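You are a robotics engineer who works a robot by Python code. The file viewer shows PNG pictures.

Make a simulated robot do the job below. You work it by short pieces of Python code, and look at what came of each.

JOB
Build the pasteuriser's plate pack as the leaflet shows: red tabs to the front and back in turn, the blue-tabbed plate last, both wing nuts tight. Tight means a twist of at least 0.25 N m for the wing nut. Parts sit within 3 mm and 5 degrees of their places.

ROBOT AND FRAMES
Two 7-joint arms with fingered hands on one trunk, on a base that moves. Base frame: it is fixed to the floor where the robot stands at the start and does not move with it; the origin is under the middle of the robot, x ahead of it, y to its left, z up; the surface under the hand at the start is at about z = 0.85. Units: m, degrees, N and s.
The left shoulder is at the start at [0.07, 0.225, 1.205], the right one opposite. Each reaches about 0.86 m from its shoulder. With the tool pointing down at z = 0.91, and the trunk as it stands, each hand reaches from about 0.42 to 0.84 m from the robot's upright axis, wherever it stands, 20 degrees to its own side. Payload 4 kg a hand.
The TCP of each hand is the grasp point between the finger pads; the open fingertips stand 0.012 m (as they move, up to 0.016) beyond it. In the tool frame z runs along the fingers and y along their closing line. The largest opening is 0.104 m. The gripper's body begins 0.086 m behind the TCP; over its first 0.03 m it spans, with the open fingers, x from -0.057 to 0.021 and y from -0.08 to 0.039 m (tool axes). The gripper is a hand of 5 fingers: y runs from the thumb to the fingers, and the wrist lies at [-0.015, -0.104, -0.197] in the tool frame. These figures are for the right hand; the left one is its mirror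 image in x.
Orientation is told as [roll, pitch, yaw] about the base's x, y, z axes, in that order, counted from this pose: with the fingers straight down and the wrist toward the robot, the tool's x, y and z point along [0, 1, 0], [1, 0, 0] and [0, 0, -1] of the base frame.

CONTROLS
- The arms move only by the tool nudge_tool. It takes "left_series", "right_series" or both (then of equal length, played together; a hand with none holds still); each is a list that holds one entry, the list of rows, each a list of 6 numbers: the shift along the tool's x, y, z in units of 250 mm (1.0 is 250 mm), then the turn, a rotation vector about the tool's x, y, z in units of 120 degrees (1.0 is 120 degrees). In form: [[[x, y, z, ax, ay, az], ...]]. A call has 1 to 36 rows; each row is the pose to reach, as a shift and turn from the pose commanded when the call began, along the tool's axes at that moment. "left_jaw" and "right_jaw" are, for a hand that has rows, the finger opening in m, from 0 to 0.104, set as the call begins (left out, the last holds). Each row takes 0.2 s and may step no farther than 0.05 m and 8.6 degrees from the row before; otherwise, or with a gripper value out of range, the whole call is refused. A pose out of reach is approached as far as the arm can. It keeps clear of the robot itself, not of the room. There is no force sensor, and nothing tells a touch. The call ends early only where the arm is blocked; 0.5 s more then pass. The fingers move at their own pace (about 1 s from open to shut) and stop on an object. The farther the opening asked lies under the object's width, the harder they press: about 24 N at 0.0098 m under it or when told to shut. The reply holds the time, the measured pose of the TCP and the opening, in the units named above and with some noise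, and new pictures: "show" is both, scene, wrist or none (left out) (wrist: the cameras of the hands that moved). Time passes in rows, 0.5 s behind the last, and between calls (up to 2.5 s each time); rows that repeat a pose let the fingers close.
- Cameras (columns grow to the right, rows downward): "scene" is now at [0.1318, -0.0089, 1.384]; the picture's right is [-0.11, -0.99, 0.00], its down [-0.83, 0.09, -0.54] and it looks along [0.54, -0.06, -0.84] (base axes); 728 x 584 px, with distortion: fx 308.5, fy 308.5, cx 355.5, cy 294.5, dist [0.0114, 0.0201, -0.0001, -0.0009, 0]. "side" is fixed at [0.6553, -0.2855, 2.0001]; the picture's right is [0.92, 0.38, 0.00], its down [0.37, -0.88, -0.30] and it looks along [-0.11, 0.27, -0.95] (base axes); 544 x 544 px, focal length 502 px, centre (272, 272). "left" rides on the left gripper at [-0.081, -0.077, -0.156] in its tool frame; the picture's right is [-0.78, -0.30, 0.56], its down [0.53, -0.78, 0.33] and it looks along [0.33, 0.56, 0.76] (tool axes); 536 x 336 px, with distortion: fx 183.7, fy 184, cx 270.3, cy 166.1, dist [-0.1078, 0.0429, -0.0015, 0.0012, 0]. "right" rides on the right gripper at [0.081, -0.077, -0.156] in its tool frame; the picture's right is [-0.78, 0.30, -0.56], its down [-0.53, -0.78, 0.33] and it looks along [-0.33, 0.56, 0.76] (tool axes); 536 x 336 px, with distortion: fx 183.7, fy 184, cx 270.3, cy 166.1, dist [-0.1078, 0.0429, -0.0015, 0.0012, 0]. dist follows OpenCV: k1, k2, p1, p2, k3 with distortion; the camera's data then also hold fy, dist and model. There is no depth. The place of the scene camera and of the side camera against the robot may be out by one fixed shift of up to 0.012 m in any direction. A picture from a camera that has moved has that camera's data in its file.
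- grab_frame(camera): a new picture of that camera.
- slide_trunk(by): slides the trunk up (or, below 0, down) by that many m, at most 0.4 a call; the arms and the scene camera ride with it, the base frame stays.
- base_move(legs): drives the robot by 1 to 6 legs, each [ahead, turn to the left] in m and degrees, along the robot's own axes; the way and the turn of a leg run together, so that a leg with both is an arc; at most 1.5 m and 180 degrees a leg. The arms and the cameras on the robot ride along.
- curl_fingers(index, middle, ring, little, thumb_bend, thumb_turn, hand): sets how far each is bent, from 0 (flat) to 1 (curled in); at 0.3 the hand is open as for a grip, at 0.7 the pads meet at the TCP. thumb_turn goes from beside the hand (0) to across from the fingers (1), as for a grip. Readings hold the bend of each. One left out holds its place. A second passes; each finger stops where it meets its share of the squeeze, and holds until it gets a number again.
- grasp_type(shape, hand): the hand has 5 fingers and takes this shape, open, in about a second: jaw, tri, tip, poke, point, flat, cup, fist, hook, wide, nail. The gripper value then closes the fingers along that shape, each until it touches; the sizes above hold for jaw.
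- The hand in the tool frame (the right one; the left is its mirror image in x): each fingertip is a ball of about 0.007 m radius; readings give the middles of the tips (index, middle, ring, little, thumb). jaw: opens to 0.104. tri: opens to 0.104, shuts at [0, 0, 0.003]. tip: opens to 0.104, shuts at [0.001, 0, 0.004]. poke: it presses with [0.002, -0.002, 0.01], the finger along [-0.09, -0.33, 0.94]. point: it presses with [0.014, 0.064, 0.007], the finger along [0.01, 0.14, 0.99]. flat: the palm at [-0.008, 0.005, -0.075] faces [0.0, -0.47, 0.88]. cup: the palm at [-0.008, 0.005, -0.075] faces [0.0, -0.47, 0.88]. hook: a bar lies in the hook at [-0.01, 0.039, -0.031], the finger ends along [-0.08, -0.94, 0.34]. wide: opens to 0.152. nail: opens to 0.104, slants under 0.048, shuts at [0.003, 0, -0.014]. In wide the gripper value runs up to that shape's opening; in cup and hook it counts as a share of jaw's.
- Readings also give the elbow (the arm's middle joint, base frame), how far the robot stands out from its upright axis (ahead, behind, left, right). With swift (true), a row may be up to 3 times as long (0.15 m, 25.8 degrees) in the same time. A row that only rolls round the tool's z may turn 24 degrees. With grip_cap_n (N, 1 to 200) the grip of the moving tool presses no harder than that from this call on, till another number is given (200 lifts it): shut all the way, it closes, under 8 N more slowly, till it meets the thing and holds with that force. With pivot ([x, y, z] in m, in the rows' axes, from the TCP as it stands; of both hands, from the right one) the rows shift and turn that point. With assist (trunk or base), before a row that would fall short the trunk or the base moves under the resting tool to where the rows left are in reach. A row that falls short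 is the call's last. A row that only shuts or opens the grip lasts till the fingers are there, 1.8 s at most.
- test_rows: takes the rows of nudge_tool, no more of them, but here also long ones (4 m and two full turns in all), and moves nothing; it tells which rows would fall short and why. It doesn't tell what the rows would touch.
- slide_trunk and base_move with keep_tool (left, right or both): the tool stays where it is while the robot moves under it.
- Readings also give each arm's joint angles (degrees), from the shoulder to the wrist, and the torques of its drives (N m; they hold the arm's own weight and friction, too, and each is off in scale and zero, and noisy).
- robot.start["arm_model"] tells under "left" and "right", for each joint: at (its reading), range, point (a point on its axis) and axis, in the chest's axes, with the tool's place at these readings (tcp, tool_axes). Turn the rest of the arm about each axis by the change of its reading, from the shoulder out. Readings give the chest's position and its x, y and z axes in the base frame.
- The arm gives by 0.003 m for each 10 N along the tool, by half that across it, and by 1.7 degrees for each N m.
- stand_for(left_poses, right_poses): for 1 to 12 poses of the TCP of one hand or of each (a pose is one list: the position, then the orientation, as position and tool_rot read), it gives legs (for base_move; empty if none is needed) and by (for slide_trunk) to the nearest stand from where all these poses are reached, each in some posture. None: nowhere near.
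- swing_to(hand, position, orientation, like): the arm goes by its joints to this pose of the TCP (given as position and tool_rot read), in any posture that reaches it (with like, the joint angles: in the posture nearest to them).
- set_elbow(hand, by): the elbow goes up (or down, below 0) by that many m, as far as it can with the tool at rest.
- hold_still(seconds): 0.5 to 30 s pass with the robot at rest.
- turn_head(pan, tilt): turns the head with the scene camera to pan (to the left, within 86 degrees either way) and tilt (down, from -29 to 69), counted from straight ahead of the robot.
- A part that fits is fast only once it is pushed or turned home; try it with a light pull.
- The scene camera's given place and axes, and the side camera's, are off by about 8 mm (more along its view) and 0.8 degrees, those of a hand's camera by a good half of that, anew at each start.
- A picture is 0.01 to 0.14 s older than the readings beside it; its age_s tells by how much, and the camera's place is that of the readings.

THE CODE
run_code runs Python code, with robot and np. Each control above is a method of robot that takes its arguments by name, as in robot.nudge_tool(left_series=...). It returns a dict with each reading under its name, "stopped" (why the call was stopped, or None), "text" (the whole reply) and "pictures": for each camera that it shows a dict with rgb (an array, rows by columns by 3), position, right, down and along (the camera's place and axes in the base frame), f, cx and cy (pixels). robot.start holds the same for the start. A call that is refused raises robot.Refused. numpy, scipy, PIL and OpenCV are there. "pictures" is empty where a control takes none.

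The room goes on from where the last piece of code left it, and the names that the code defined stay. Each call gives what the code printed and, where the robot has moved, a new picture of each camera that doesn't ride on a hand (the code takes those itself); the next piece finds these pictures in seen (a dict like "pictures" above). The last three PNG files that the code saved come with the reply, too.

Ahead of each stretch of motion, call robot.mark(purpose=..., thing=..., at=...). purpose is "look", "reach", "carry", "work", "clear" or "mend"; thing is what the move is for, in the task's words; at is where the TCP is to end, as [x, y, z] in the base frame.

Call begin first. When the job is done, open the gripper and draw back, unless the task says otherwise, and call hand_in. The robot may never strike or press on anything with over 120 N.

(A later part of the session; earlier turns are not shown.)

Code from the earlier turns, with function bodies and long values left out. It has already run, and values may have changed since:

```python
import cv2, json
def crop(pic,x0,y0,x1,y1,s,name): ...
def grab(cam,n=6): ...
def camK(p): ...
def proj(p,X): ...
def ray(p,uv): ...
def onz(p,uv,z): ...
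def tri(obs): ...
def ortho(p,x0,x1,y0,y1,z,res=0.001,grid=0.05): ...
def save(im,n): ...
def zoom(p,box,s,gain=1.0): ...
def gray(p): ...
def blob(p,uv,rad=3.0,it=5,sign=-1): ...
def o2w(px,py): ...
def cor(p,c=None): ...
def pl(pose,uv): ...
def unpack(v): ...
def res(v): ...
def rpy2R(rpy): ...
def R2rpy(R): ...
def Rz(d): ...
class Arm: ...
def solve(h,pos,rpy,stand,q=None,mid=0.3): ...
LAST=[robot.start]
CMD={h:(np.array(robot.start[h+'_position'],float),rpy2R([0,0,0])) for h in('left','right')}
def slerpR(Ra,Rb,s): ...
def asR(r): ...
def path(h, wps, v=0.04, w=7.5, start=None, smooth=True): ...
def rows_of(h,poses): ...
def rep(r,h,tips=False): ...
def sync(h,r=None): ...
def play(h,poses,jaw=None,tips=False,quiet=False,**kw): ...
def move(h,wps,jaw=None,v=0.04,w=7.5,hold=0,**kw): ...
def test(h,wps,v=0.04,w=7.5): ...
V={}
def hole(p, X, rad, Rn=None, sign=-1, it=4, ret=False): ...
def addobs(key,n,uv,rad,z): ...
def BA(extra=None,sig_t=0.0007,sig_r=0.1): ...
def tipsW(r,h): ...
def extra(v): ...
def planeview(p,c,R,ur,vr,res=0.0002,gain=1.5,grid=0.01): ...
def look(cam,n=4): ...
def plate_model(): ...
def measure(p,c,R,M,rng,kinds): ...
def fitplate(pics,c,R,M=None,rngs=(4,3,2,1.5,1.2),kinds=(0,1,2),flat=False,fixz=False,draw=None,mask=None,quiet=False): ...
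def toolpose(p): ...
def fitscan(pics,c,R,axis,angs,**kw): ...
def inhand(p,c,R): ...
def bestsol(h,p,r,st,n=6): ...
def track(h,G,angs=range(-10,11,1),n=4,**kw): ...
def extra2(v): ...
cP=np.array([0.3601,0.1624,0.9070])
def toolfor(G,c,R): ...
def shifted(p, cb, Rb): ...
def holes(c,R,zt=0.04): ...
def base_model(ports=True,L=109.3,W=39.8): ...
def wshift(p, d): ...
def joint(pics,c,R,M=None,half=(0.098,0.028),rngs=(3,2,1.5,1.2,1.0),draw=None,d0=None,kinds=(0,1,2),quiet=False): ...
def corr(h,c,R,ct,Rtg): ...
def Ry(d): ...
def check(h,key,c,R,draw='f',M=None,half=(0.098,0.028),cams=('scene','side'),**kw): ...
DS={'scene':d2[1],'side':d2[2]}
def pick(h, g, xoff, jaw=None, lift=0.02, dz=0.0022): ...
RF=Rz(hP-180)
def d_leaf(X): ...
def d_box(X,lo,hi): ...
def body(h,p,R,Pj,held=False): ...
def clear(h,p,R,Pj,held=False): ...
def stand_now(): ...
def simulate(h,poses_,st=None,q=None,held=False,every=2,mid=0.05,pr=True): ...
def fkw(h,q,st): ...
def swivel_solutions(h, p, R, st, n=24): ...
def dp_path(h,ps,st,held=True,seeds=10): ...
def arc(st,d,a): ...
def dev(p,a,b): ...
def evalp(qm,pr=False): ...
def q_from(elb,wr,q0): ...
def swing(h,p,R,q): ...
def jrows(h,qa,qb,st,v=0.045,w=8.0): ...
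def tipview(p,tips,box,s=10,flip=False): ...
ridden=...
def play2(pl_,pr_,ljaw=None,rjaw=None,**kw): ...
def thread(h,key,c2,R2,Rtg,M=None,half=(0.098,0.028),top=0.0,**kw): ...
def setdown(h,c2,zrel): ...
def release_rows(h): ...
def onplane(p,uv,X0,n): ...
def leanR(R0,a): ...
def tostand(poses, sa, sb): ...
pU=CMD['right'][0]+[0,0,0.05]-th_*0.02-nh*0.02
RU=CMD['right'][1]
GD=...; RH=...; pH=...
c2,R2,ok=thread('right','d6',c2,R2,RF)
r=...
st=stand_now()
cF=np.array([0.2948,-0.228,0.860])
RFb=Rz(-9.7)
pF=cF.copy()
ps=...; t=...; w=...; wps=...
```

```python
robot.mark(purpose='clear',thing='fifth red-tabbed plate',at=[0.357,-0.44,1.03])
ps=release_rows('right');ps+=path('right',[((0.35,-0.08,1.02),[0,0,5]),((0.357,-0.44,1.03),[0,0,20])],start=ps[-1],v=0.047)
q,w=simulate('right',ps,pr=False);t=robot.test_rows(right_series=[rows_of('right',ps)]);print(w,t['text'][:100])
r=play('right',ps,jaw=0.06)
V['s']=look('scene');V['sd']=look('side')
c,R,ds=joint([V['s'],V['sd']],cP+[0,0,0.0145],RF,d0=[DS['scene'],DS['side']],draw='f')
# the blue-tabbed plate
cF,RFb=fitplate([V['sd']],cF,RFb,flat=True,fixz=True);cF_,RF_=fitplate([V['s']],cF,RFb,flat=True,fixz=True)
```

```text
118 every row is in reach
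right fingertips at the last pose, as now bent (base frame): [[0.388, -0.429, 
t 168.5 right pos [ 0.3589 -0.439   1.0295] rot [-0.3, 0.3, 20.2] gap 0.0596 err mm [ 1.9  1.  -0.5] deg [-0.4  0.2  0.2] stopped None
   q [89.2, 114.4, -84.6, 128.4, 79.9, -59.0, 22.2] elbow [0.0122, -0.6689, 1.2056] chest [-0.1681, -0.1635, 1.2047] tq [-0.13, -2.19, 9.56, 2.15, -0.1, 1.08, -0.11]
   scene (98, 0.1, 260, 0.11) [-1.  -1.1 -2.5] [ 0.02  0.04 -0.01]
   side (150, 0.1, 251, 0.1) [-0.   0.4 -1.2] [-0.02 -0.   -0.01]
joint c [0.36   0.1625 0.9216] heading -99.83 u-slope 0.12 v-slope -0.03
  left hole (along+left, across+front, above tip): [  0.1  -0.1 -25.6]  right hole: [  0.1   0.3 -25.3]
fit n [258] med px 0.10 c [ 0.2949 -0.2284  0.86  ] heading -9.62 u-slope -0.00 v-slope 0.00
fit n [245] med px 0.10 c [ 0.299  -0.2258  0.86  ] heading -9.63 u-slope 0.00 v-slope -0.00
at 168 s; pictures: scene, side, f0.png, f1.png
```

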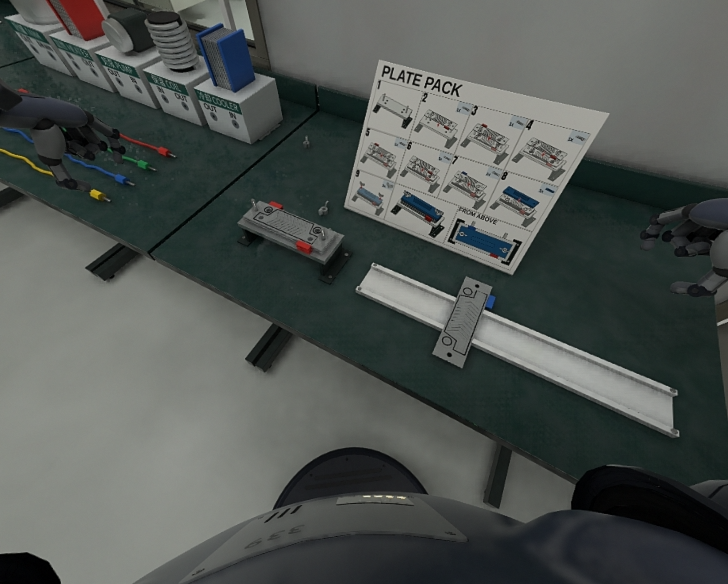

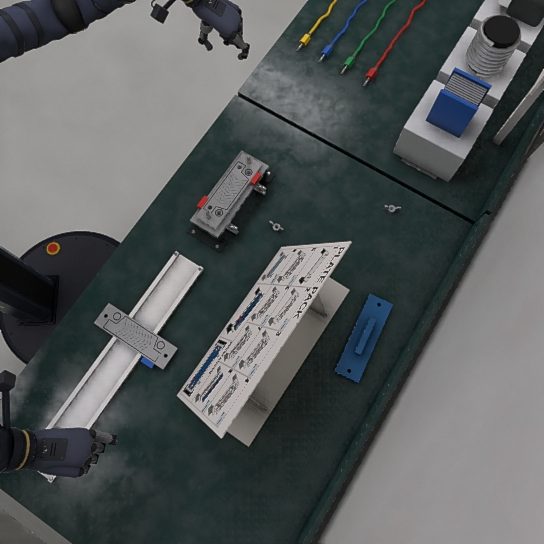

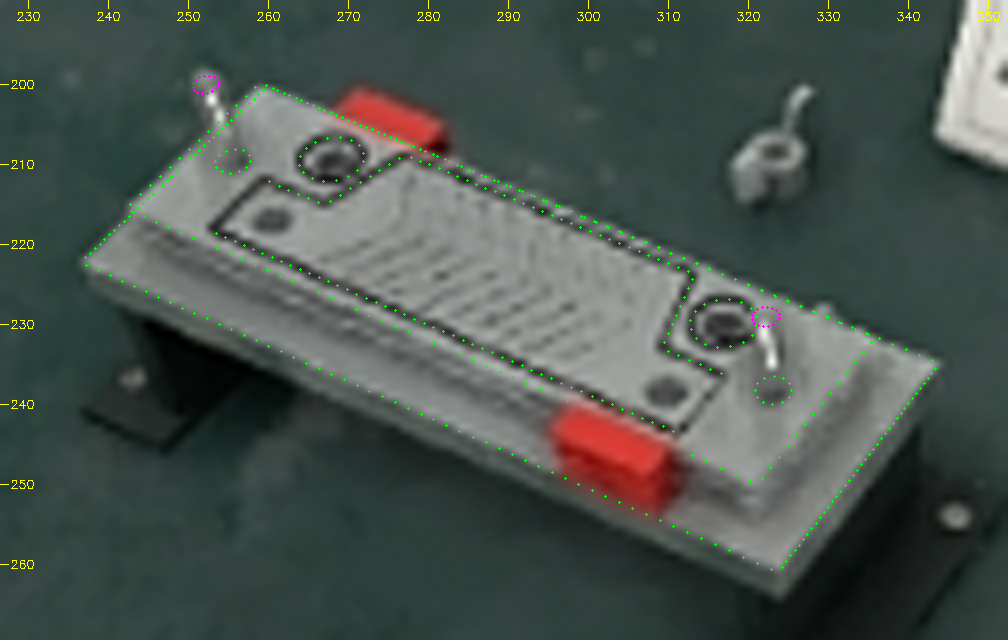

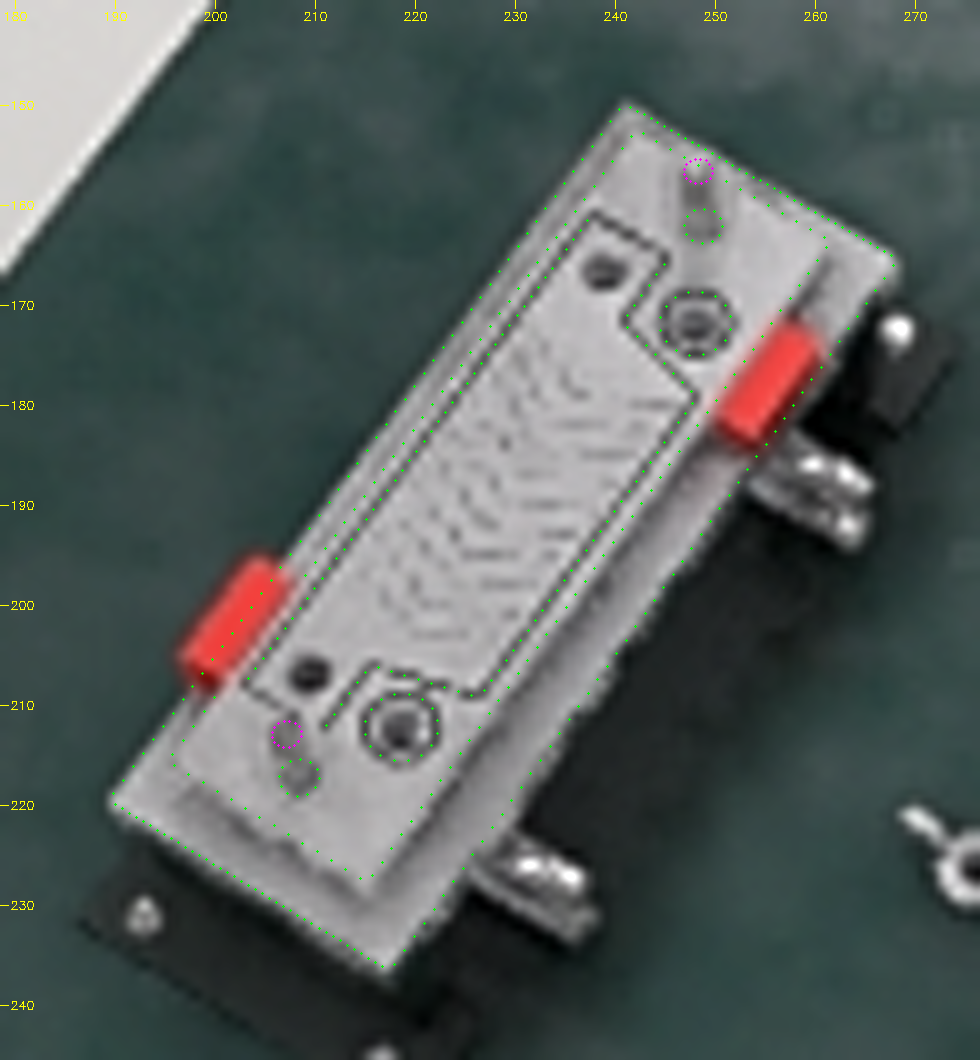

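```python
RtF=rpy2R([0,0,-99.6]);pF=cF-RtF[:,0]*0.003;pF[2]=0.856
robot.mark(purpose='reach',thing='blue-tabbed plate',at=[float(x) for x in pF])
r=robot.base_move(legs=[[0.06,0],[0.045,-25]]);LAST[0]=r;print(r['stopped'],r['text'][-260:]);ridden('left');ridden('right');DS['scene']=np.zeros(6)
print(CMD['left'][0],CMD['right'][0])
wps=[((0.39,0.04,1.02),[0,0,-60]),(pF+[0.003,0.03,0.07],RtF),(pF+[0,0.003,0.03],RtF,0.03)]
ps=path('left',wps,v=0.045);q,w=simulate('left',ps,pr=False);t=robot.test_rows(left_series=[rows_of('left',ps)]);print(len(ps),w,t['text'][:200])
if 'every row' in t['text'] and w>40:
    r=play('left',ps,tips=True)
    V['f1']=look('left');V['sd']=look('side');c,R=fitplate([V['f1']],cF,RFb,flat=True,draw='d');g=inhand(V['f1'],c,R);print(g[0]*1000,g[1][:,0])
    fitplate([V['sd']],cF,RFb,flat=True,fixz=True)
```

```text
None own, up): [-0.699, 0.241]
robot x, y, heading: [-0.0696, -0.1271, -0.1]
stands out: [0.686, 0.27, 0.53, 0.594]
chest position: [-0.0716, -0.1298, 1.2045]
chest axes: [[1.0, -0.0049, 0.0], [0.0049, 1.0, -0.0002], [0.0, 0.0002, 1.0]]
head pan, tilt: [-6.4, 57.1]
[0.55316357 0.21638276 1.05      ] [ 0.2871927 -0.6034952  1.03     ]
15 87 every row is in reach
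left fingertips at the last pose, as now bent (base frame): [[0.286, -0.259, 0.889], [0.301, -0.22, 0.931], [0.318, -0.22, 0.94], [0.329, -0.221, 0.946], [0.299, -0.185, 0.89]]
t 174.9 left pos [ 0.2923 -0.2217  0.8832] rot [0.4, 0.7, -99.7] gap 0.0596 err mm [ 0.4  3.2 -2.8] deg [ 0.6 -0.5 -0.1] stopped None
   q [40.4, 11.7, -58.4, 108.0, 60.5, -82.5, -25.6] elbow [0.2198, 0.1415, 0.9606] chest [-0.0716, -0.13, 1.2045] tq [11.93, -3.17, 3.9, 4.11, 0.25, 0.83, -0.04]
   bend [0.5, 0.93, 0.95, 0.96, 0.38, 1.0] tips [[0.0007, 0.037, -0.0051], [0.0078, -0.0047, -0.0471], [0.0248, -0.007, -0.0564], [0.0357, -0.0075, -0.0618], [0.0001, -0.0389, -0.0065]]
fit n [167] med px 0.10 c [ 0.2946 -0.2279  0.8609] heading -9.74 u-slope -0.00 v-slope -0.00
[ 3.08888778  6.12737618 20.38586071] [0.99996444 0.00401423 0.00741616]
fit n [176] med px 0.19 c [ 0.295  -0.2284  0.86  ] heading -9.57 u-slope -0.00 v-slope 0.00
at 175 s; pictures: scene, side, d0.png
```

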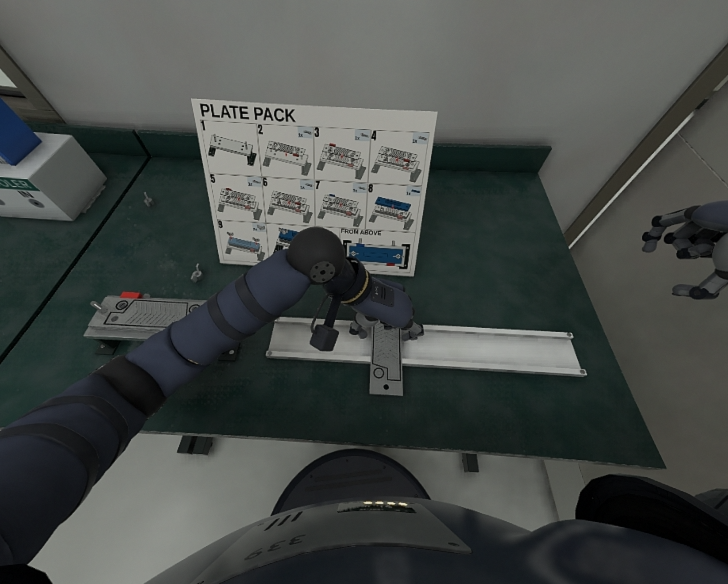

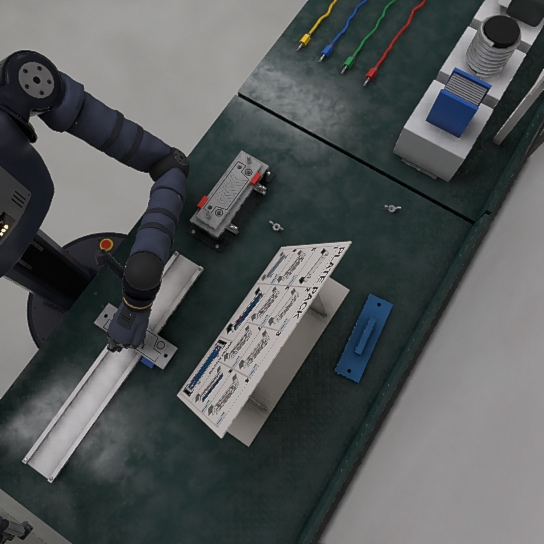

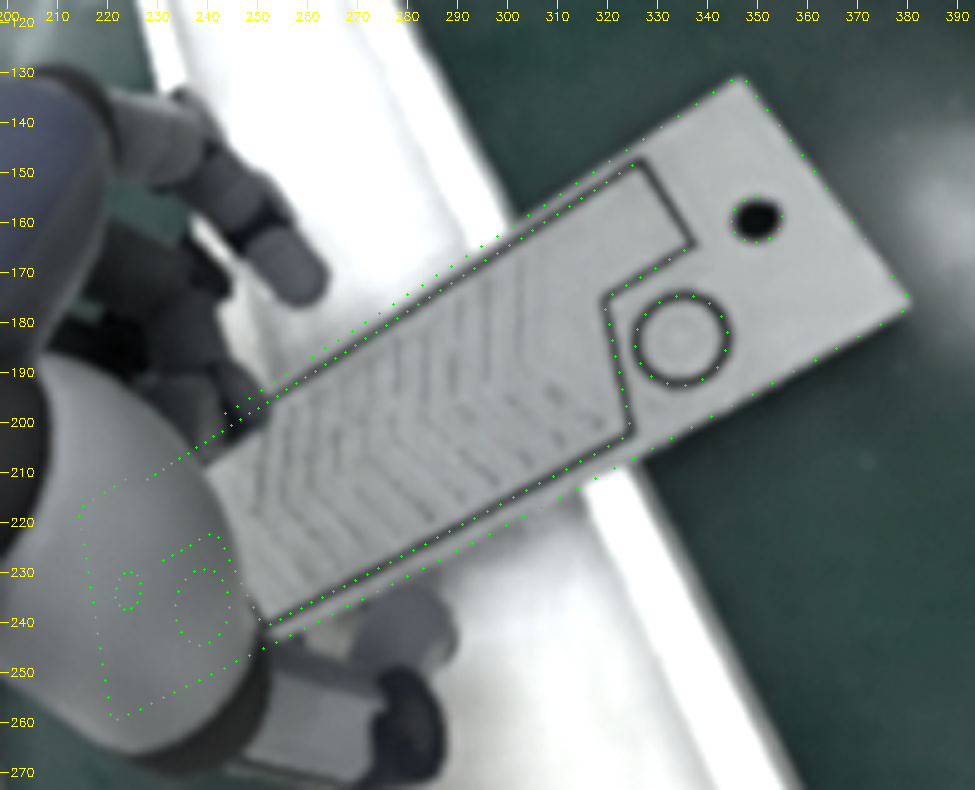

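```python
p0,Rt=CMD['left'];p1=p0+Rt@np.array([g[0][0]-0.003,g[0][1]+0.0003,0]);p1[2]=p0[2]-0.0265
r=move('left',[(p1+[0,0,0.015],None,0.014),(p1,None,0.005)],tips=True)
V['f2']=look('left');c,R=fitplate([V['f2']],cF,RFb,flat=True);g=inhand(V['f2'],c,R);print(g[0]*1000,g[1][:,0])
if abs(g[0][1])<0.002 and -0.008<g[0][2]<0.001:
    dz=max(0.0005,g[0][2]+0.006)
    r=move('left',[(p1-[0,0,dz],None,0.002)],jaw=0.0,hold=3,tips=True,grip_cap_n=200)
    if 0.046<r['left_finger_gap']<0.056:
        robot.mark(purpose='carry',thing='blue-tabbed plate',at=[0.36,0.162,0.926])
        r=move('left',[(p1+[0,0,0.012],None,0.006),(p1+[0,0.005,0.045],None,0.013)],tips=True)
        GF=(np.array([0.003,0.0,-0.005]),Rt.T@R)
        pc,c,R,GF=track('left',GF,draw='c')
```

```text
t 176.0 left pos [ 0.2907 -0.2289  0.8574] rot [0.4, 0.7, -99.6] gap 0.0596 err mm [-0.2  2.3 -2.1] deg [ 0.6 -0.5 -0. ] stopped None
   q [38.5, 11.3, -60.2, 105.2, 58.5, -79.6, -27.6] elbow [0.2125, 0.1409, 0.9561] chest [-0.0715, -0.1303, 1.2045] tq [12.07, -3.51, 3.67, 4.35, 0.27, 0.78, -0.05]
   bend [0.5, 0.93, 0.95, 0.96, 0.38, 1.0] tips [[0.0007, 0.037, -0.0051], [0.0078, -0.0047, -0.0471], [0.0248, -0.007, -0.0564], [0.0357, -0.0075, -0.0618], [0.0001, -0.0389, -0.0065]]
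fit n [164] med px 0.10 c [ 0.2938 -0.2273  0.8609] heading -9.66 u-slope -0.00 v-slope -0.00
[ 2.5897815  -1.14356757 -4.9462911 ] [0.99998277 0.00319445 0.0049259 ]
t 177.1 left pos [ 0.2908 -0.2291  0.8571] rot [0.4, 0.7, -99.6] gap 0.0493 err mm [-0.1  2.1 -1.3] deg [ 0.6 -0.5 -0. ] stopped None
   q [38.5, 11.3, -60.2, 105.2, 58.5, -79.5, -27.7] elbow [0.2102, 0.1404, 0.9522] chest [-0.0714, -0.1302, 1.2045] tq [11.25, -3.12, 3.32, 3.25, 0.3, 0.64, -0.09]
   bend [0.59, 0.95, 0.97, 0.98, 0.38, 1.0] tips [[-0.0006, 0.0326, -0.0129], [0.0087, -0.0031, -0.0502], [0.0252, -0.0071, -0.058], [0.0361, -0.0078, -0.0641], [-0.0014, -0.0324, -0.0129]]
t 178.8 left pos [ 0.2922 -0.2242  0.9033] rot [0.4, 0.6, -99.6] gap 0.0355 err mm [ 1.3  2.  -1.2] deg [ 0.5 -0.5 -0. ] stopped None
   q [42.2, 10.9, -57.7, 109.1, 61.5, -84.4, -23.5] elbow [0.2255, 0.1419, 0.9681] chest [-0.0716, -0.1302, 1.2045] tq [13.38, -3.48, 3.51, 3.1, 0.26, 0.76, -0.11]
   bend [0.72, 0.98, 1.0, 1.0, 0.42, 1.0] tips [[-0.0032, 0.019, -0.0157], [0.0079, -0.0028, -0.055], [0.025, -0.0048, -0.063], [0.0369, -0.0063, -0.0681], [-0.0032, -0.0194, -0.0151]]
fit n [45] med px 0.11 c [ 0.2919 -0.2262  0.9068] heading -12.21 u-slope 0.42 v-slope 3.11
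in hand [ 0.3  2.9 -5.6] u axis [ 0.999  0.046 -0.001] n [-0.003  0.044 -0.999]
at 179 s; pictures: scene, side, c0.png
```

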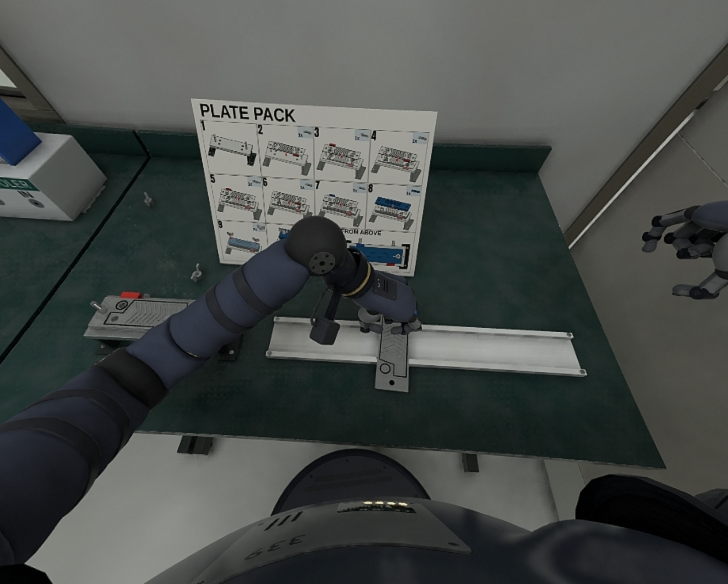

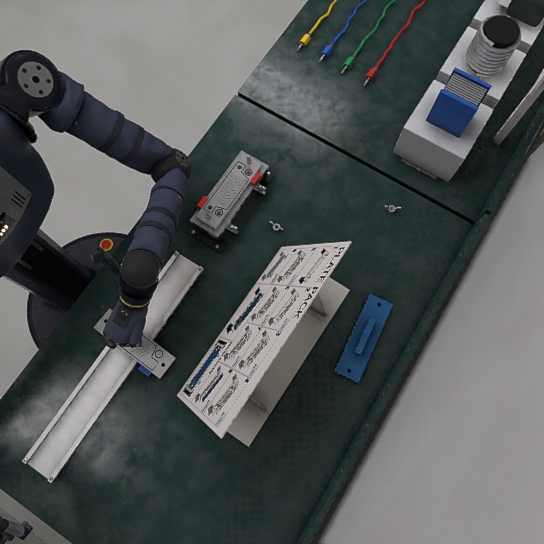

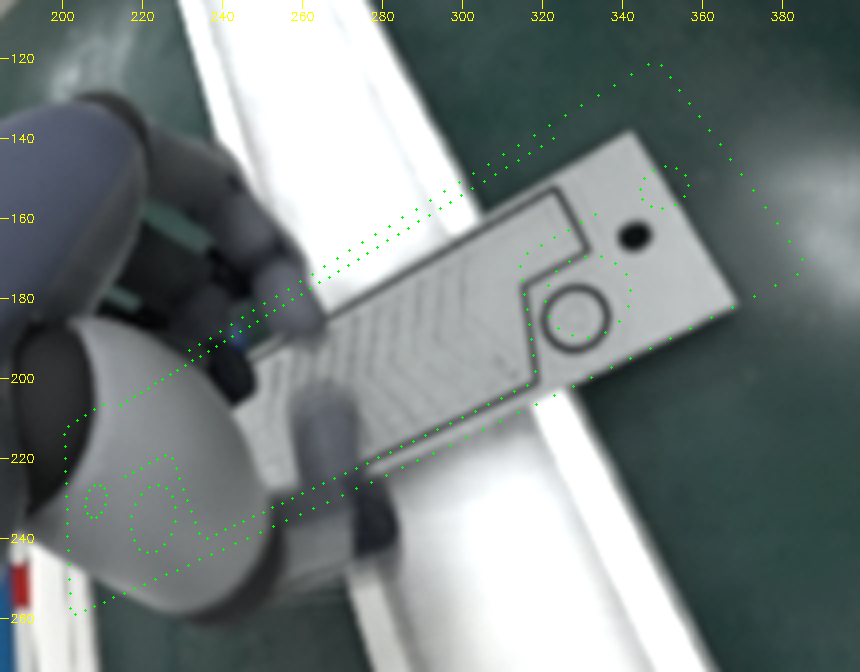

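```python
V['f3']=look('left');V['sd']=look('side');V['s']=look('scene')
cF2,RF2=fitscan([V['sd']],cF+[-0.002,-0.012,0],RFb,np.array([0,0,1.]),np.arange(-6,6.1,1),flat=True,fixz=True)
c,R=fitplate([V['f3']],cF2,RF2,flat=True)
print(V['f3'].keys())
def drawtips(p,tips,box,s=7,dz=0):
    im=zoom(p,box,s,1.4);pt,Rt=toolpose(p);q=cor(p)
    for tp in tips:
        for d,col in((0,(0,255,0)),(0.0045,(255,0,255))):
            X=pt+Rt@(np.array(tp)+[0,0,d]);v=X-q['position'];v/=np.linalg.norm(v);a=np.cross(v,[0,0,1]);a/=np.linalg.norm(a);b=np.cross(v,a)
            t=np.linspace(0,2*np.pi,24,endpoint=False)
            for u in proj(q,X+0.007*(np.outer(np.cos(t),a)+np.outer(np.sin(t),b))): cv2.circle(im,tuple(((u-box[:2]+.5)*s).astype(int).tolist()),1,col,-1)
    return im
a=drawtips(V['f2'],[[0.0007,0.037,-0.0051],[0.0001,-0.0389,-0.0065]],(225,140,305,270))
b=drawtips(V['c4'],[[-0.002,0.0314,-0.012],[-0.0022,-0.0308,-0.0132]],(225,140,305,270))
save(np.hstack([a,b]),'tips.png')
save(zoom(V['f3'],(180,100,400,290),5,1.2),'z.png')
```

```text
fit n [182] med px 0.16 c [ 0.3002 -0.2442  0.86  ] heading -12.85 u-slope -0.00 v-slope -0.00
fit n [139] med px 0.10 c [ 0.3    -0.243   0.8622] heading -13.20 u-slope -0.00 v-slope -0.00
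dict_keys(['position', 'right', 'down', 'along', 'f', 'cx', 'cy', 'fy', 'dist', 'model', 'age_s', 'rgb', 'name', 'read'])
at 180 s; pictures: tips.png, z.png
```

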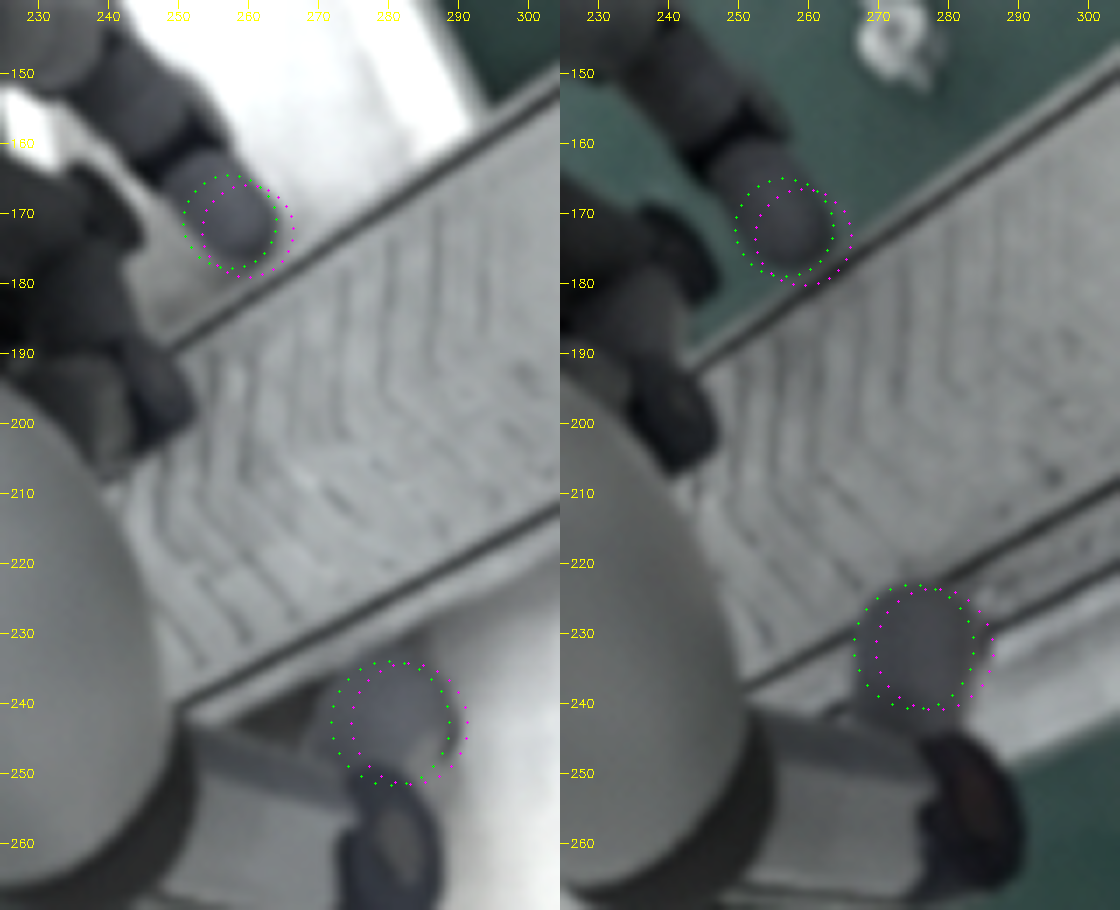

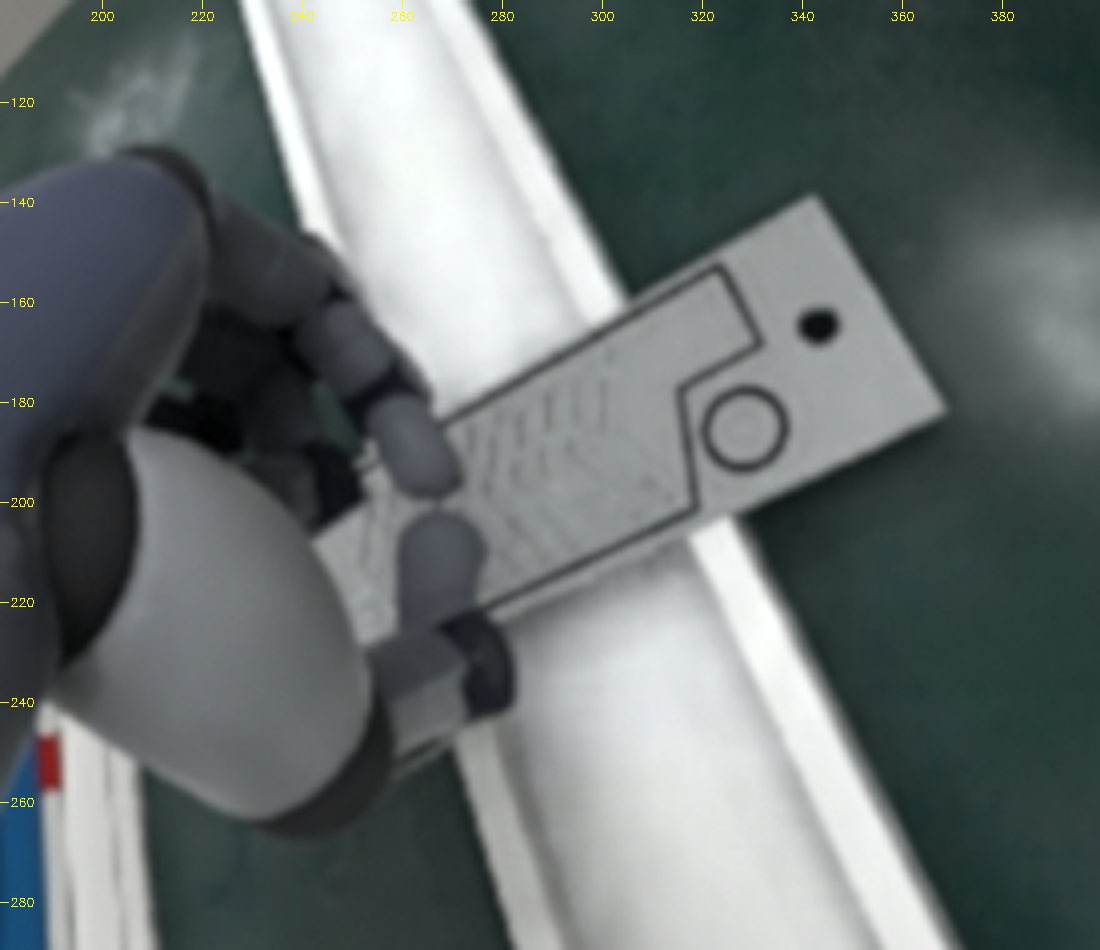

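```python
robot.mark(purpose='mend',thing='blue-tabbed plate',at=[0.300,-0.244,0.862])
r=robot.grasp_type(shape='tri',hand='left');LAST[0]=r;rep(r,'left',True)
V['f4']=look('left');V['s']=look('scene')
save(zoom(V['f4'],(150,60,420,310),4,1.2),'z.png')
save(planeview(V['sd'],[0.3002,-0.2442,0.857],Rz(-9.6),(-0.11,0.11),(-0.1,0.1),res=0.00025,gain=1.0),'z2.png')
save(zoom(V['s'],(260,280,460,400),6,1.0),'z3.png')
```

```text
t 180.7 left pos [ 0.2922 -0.2242  0.9028] rot [0.4, 0.7, -99.6] gap 0.0973 err mm [ 1.3  2.  -1.7] deg [ 0.6 -0.5 -0. ] stopped None
   q [42.1, 10.9, -57.7, 109.1, 61.5, -84.4, -23.5] elbow [0.2255, 0.1419, 0.9681] chest [-0.0715, -0.1302, 1.2045] tq [12.93, -3.64, 4.19, 3.61, 0.27, 0.79, 0.0]
   bend [0.32, 0.33, 0.95, 0.96, 0.32, 0.97] tips [[-0.0077, 0.0565, 0.003], [0.0093, 0.0543, 0.0054], [0.0246, -0.0068, -0.0555], [0.0362, -0.0084, -0.0623], [-0.0011, -0.0566, 0.0024]]
at 181 s; pictures: scene, side, z.png, z2.png, z3.png
```

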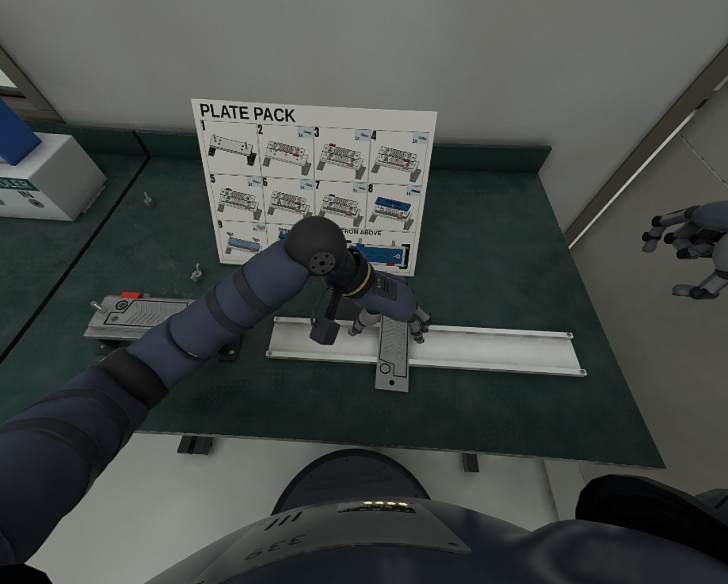

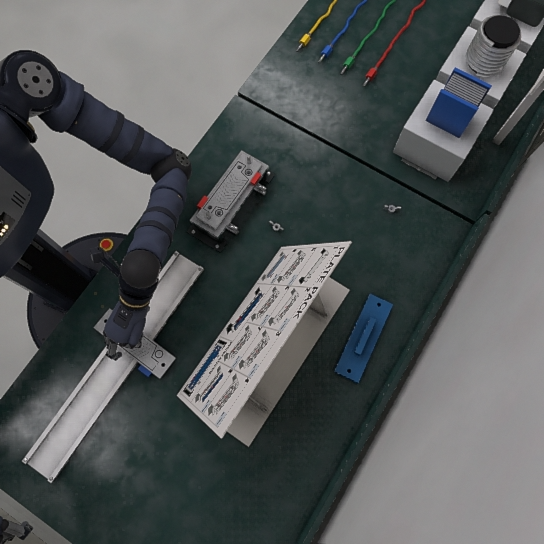

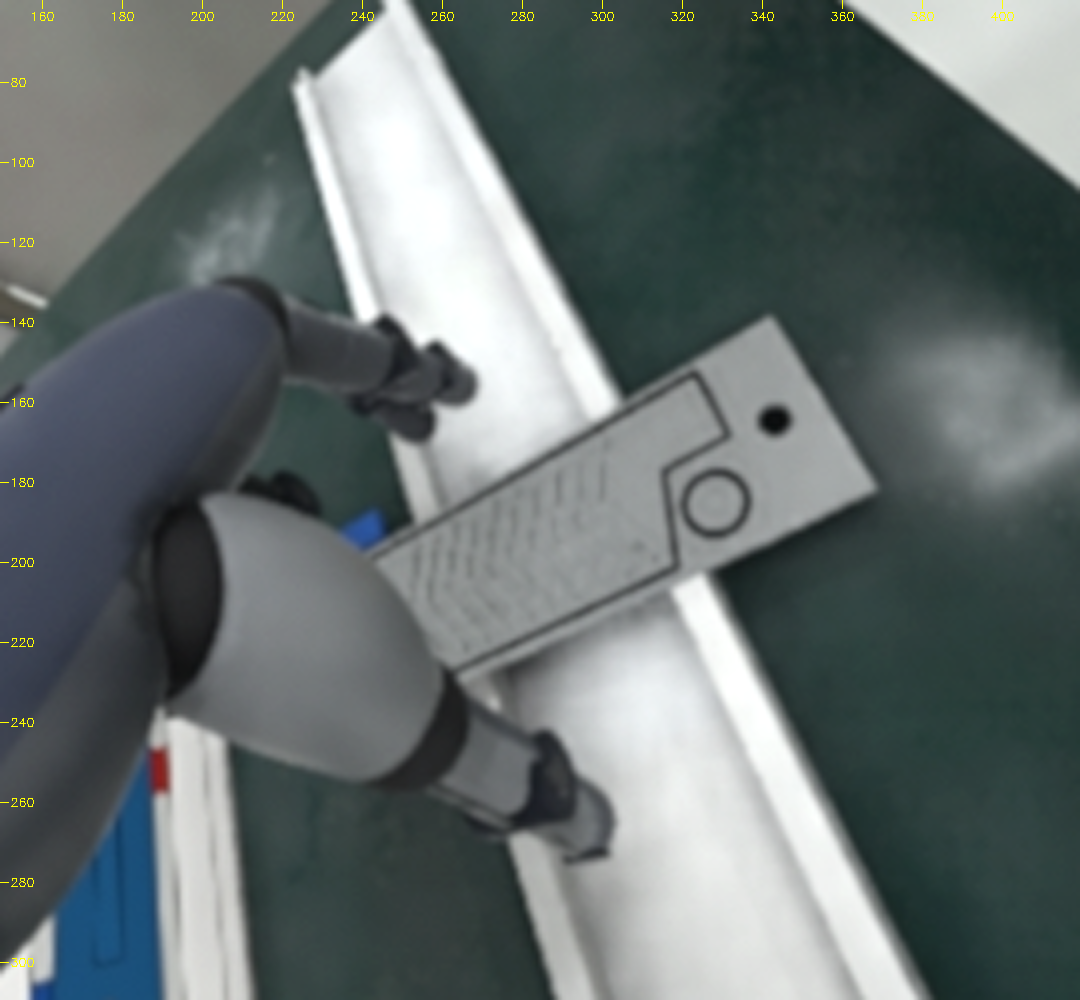

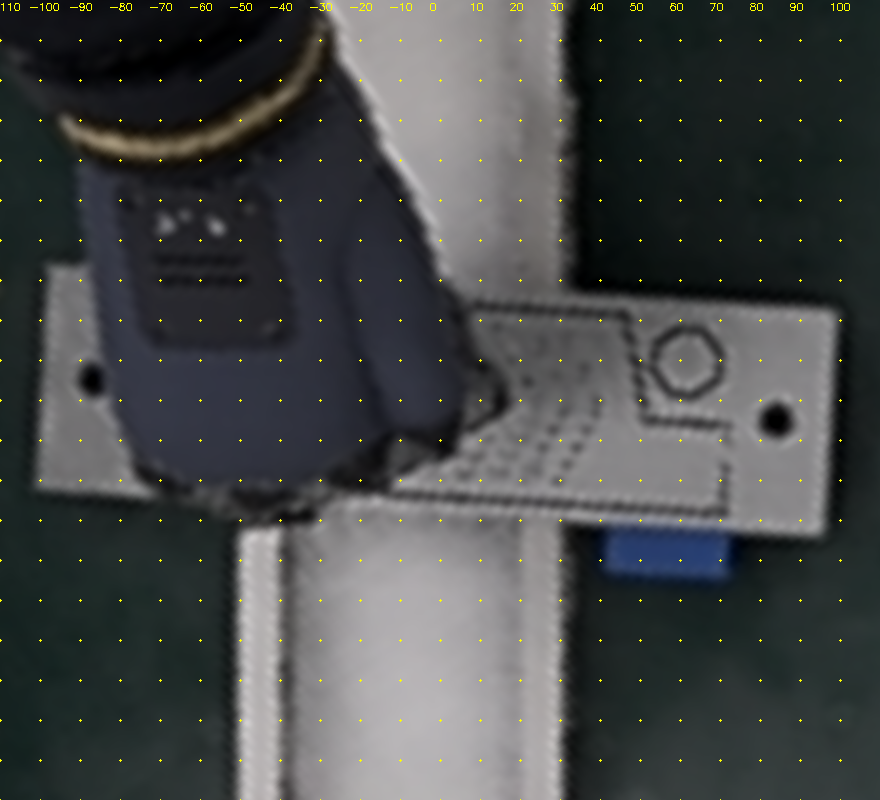

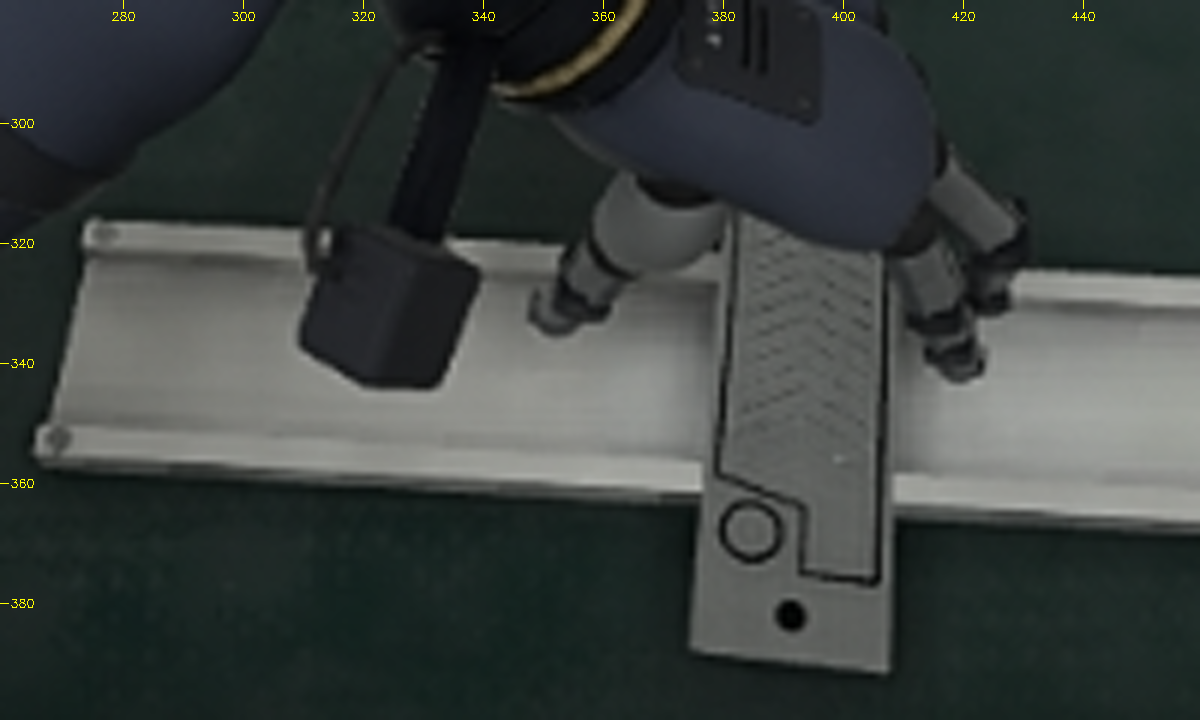

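```python
g=inhand(V['f3'],c,R);print(g[0]*1000,g[1][:,0])
p0,Rt=CMD['left'];p1=p0+Rt@np.array([g[0][0]-0.002,g[0][1]+0.0005,0]);p1[2]=p0[2]-g[0][2]+0.010;Rt2=Rz(-3.3)@Rt;print(p1)
r=move('left',[(p1+[0,0,0.012],Rt2,0.014),(p1,None,0.007)],jaw=0.068,tips=True)
V['f5']=look('left');c,R=fitplate([V['f5']],c,R,flat=True,draw='d');g=inhand(V['f5'],c,R);print(g[0]*1000,g[1][:,0])
```

```text
[10.77563659 18.59009701 38.76417161] [0.99795667 0.06359435 0.00618467]
[ 0.29639936 -0.24651619  0.87573583]
t 182.0 left pos [ 0.2963 -0.2444  0.8714] rot [0.4, 0.8, -102.9] gap 0.0677 err mm [-0.1  2.1 -4.3] deg [ 0.7 -0.6 -0. ] stopped None
   q [41.6, 8.2, -60.3, 102.2, 61.2, -81.2, -29.5] elbow [0.2268, 0.1218, 0.9667] chest [-0.0724, -0.1292, 1.2051] tq [12.66, -3.94, 4.24, 3.87, 0.36, 0.75, -0.02]
   bend [0.44, 0.44, 0.95, 0.96, 0.44, 0.99] tips [[-0.0097, 0.0405, 0.0041], [0.0088, 0.0406, 0.0038], [0.0254, -0.007, -0.0555], [0.0362, -0.0084, -0.0623], [-0.0001, -0.0417, 0.0031]]
fit n [166] med px 0.11 c [ 0.2994 -0.2444  0.8607] heading -13.11 u-slope -0.00 v-slope -0.00
[ 2.64476749 -0.76866809 10.21554014] [0.99997408 0.00565221 0.00445966]
at 182 s; pictures: scene, side, d0.png
```

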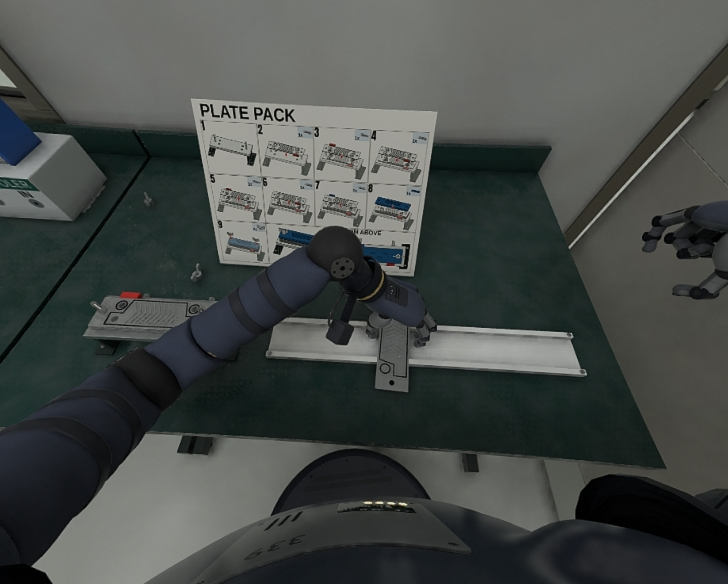

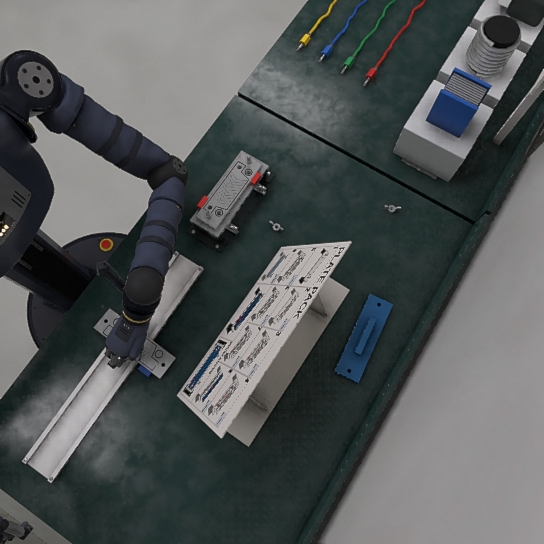

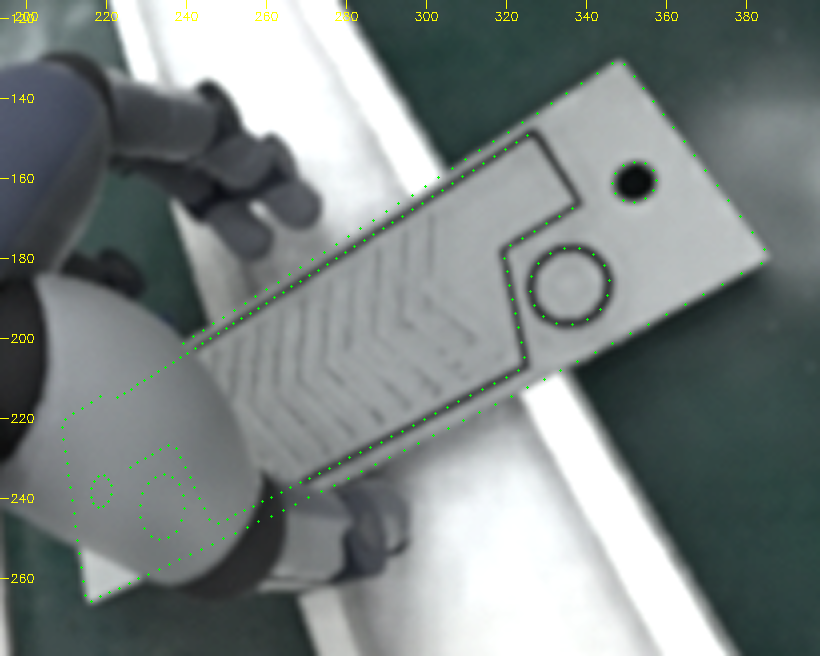

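```python
p0,Rt=CMD['left'];p1=p0+Rt@np.array([g[0][0]-0.001,0,0]);p1[2]=p0[2]-0.0105
r=move('left',[(p1,None,0.0055)],tips=True)
V['f6']=look('left');c,R=fitplate([V['f6']],c,R,flat=True);g=inhand(V['f6'],c,R);print(g[0]*1000,g[1][:,0])
if g[0][2]<0.0025:
    r=move('left',[(p1,None)],jaw=0.0,hold=2,tips=True)
    if 0.046<r['left_finger_gap']<0.058:
        robot.mark(purpose='carry',thing='blue-tabbed plate',at=[0.36,0.162,0.926])
        r=move('left',[(p1+[0,0,0.006],None,0.006),(p1+[0,0.002,0.025],None,0.01)],tips=True)
        GF=g
        pc,c,R,GF=track('left',GF,draw='c')
```

```text
t 182.7 left pos [ 0.2986 -0.2449  0.8641] rot [0.3, 0.5, -102.7] gap 0.0676 err mm [ 0.6  2.  -1.1] deg [ 0.4 -0.4  0.2] stopped None
   q [41.0, 8.2, -60.7, 101.1, 60.9, -80.0, -30.6] elbow [0.2219, 0.1246, 0.9631] chest [-0.0728, -0.1289, 1.2052] tq [11.48, -3.07, 2.93, 3.67, 0.11, 0.43, -0.09]
   bend [0.44, 0.44, 0.95, 0.96, 0.44, 0.99] tips [[-0.0097, 0.0405, 0.0041], [0.0092, 0.0408, 0.0029], [0.025, -0.0067, -0.055], [0.0362, -0.0084, -0.0623], [0.0005, -0.0424, 0.0024]]
fit n [167] med px 0.10 c [ 0.2994 -0.2431  0.8625] heading -13.11 u-slope 0.00 v-slope -0.00
[ 1.24530622 -1.62192336  1.54861853] [0.99995487 0.00704155 0.00637789]
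t 184.4 left pos [ 0.2989 -0.244   0.8634] rot [0.3, 0.8, -102.7] gap 0.028 err mm [ 0.9  2.9 -1.8] deg [ 0.7 -0.5  0.2] stopped None
   q [41.0, 8.3, -60.7, 101.3, 60.7, -80.0, -30.5] elbow [0.2219, 0.1246, 0.9631] chest [-0.0727, -0.1287, 1.2051] tq [11.91, -3.67, 2.38, 3.15, 0.3, 0.42, 0.0]
   bend [0.68, 0.7, 0.99, 0.99, 0.6, 1.0] tips [[-0.0076, 0.0145, 0.001], [0.0084, 0.0106, -0.0011], [0.0252, -0.0064, -0.0615], [0.0355, -0.0077, -0.0667], [0.0006, -0.0148, 0.0007]]
at 184 s; pictures: scene, side
```

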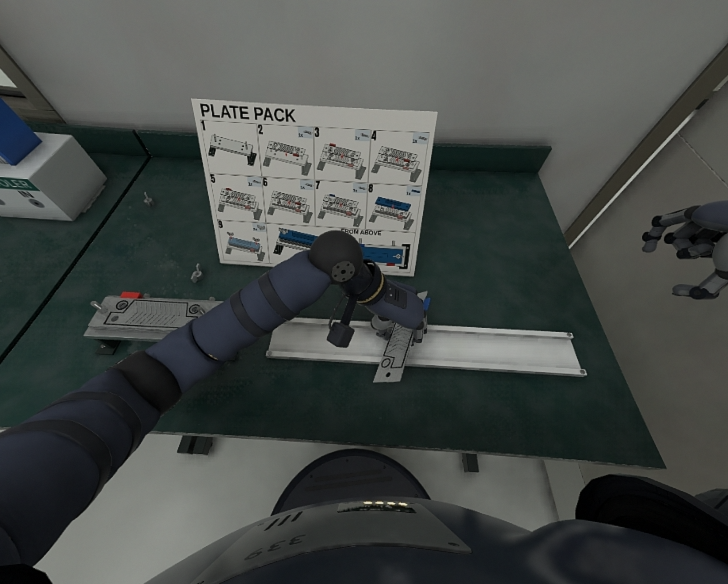

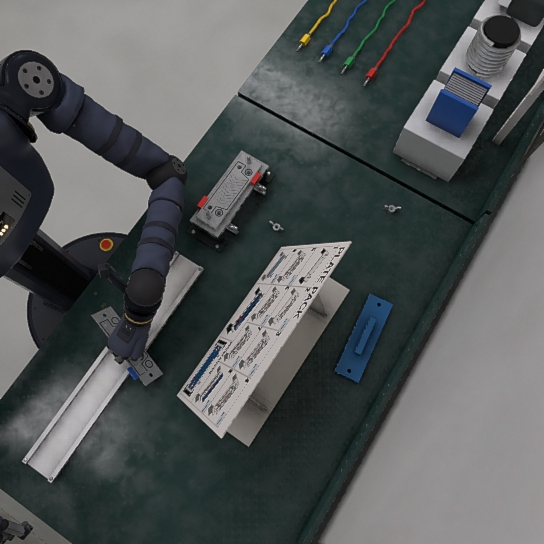

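```python
V['f7']=look('left');V['s']=look('scene');V['sd']=look('side')
save(zoom(V['f7'],(150,60,420,310),4,1.2),'z.png')
save(zoom(V['s'],(340,270,460,400),8,1.3),'z2.png')
save(zoom(V['sd'],(75,290,185,400),8,1.3),'z3.png')
print(V['f7']['read'] if not isinstance(V['f7']['read'],dict) else {k:v for k,v in V['f7']['read'].items() if k in('left_finger_gap','left_fingertips','time')})
```

```text
{}
at 184 s; pictures: z.png, z2.png, z3.png
```

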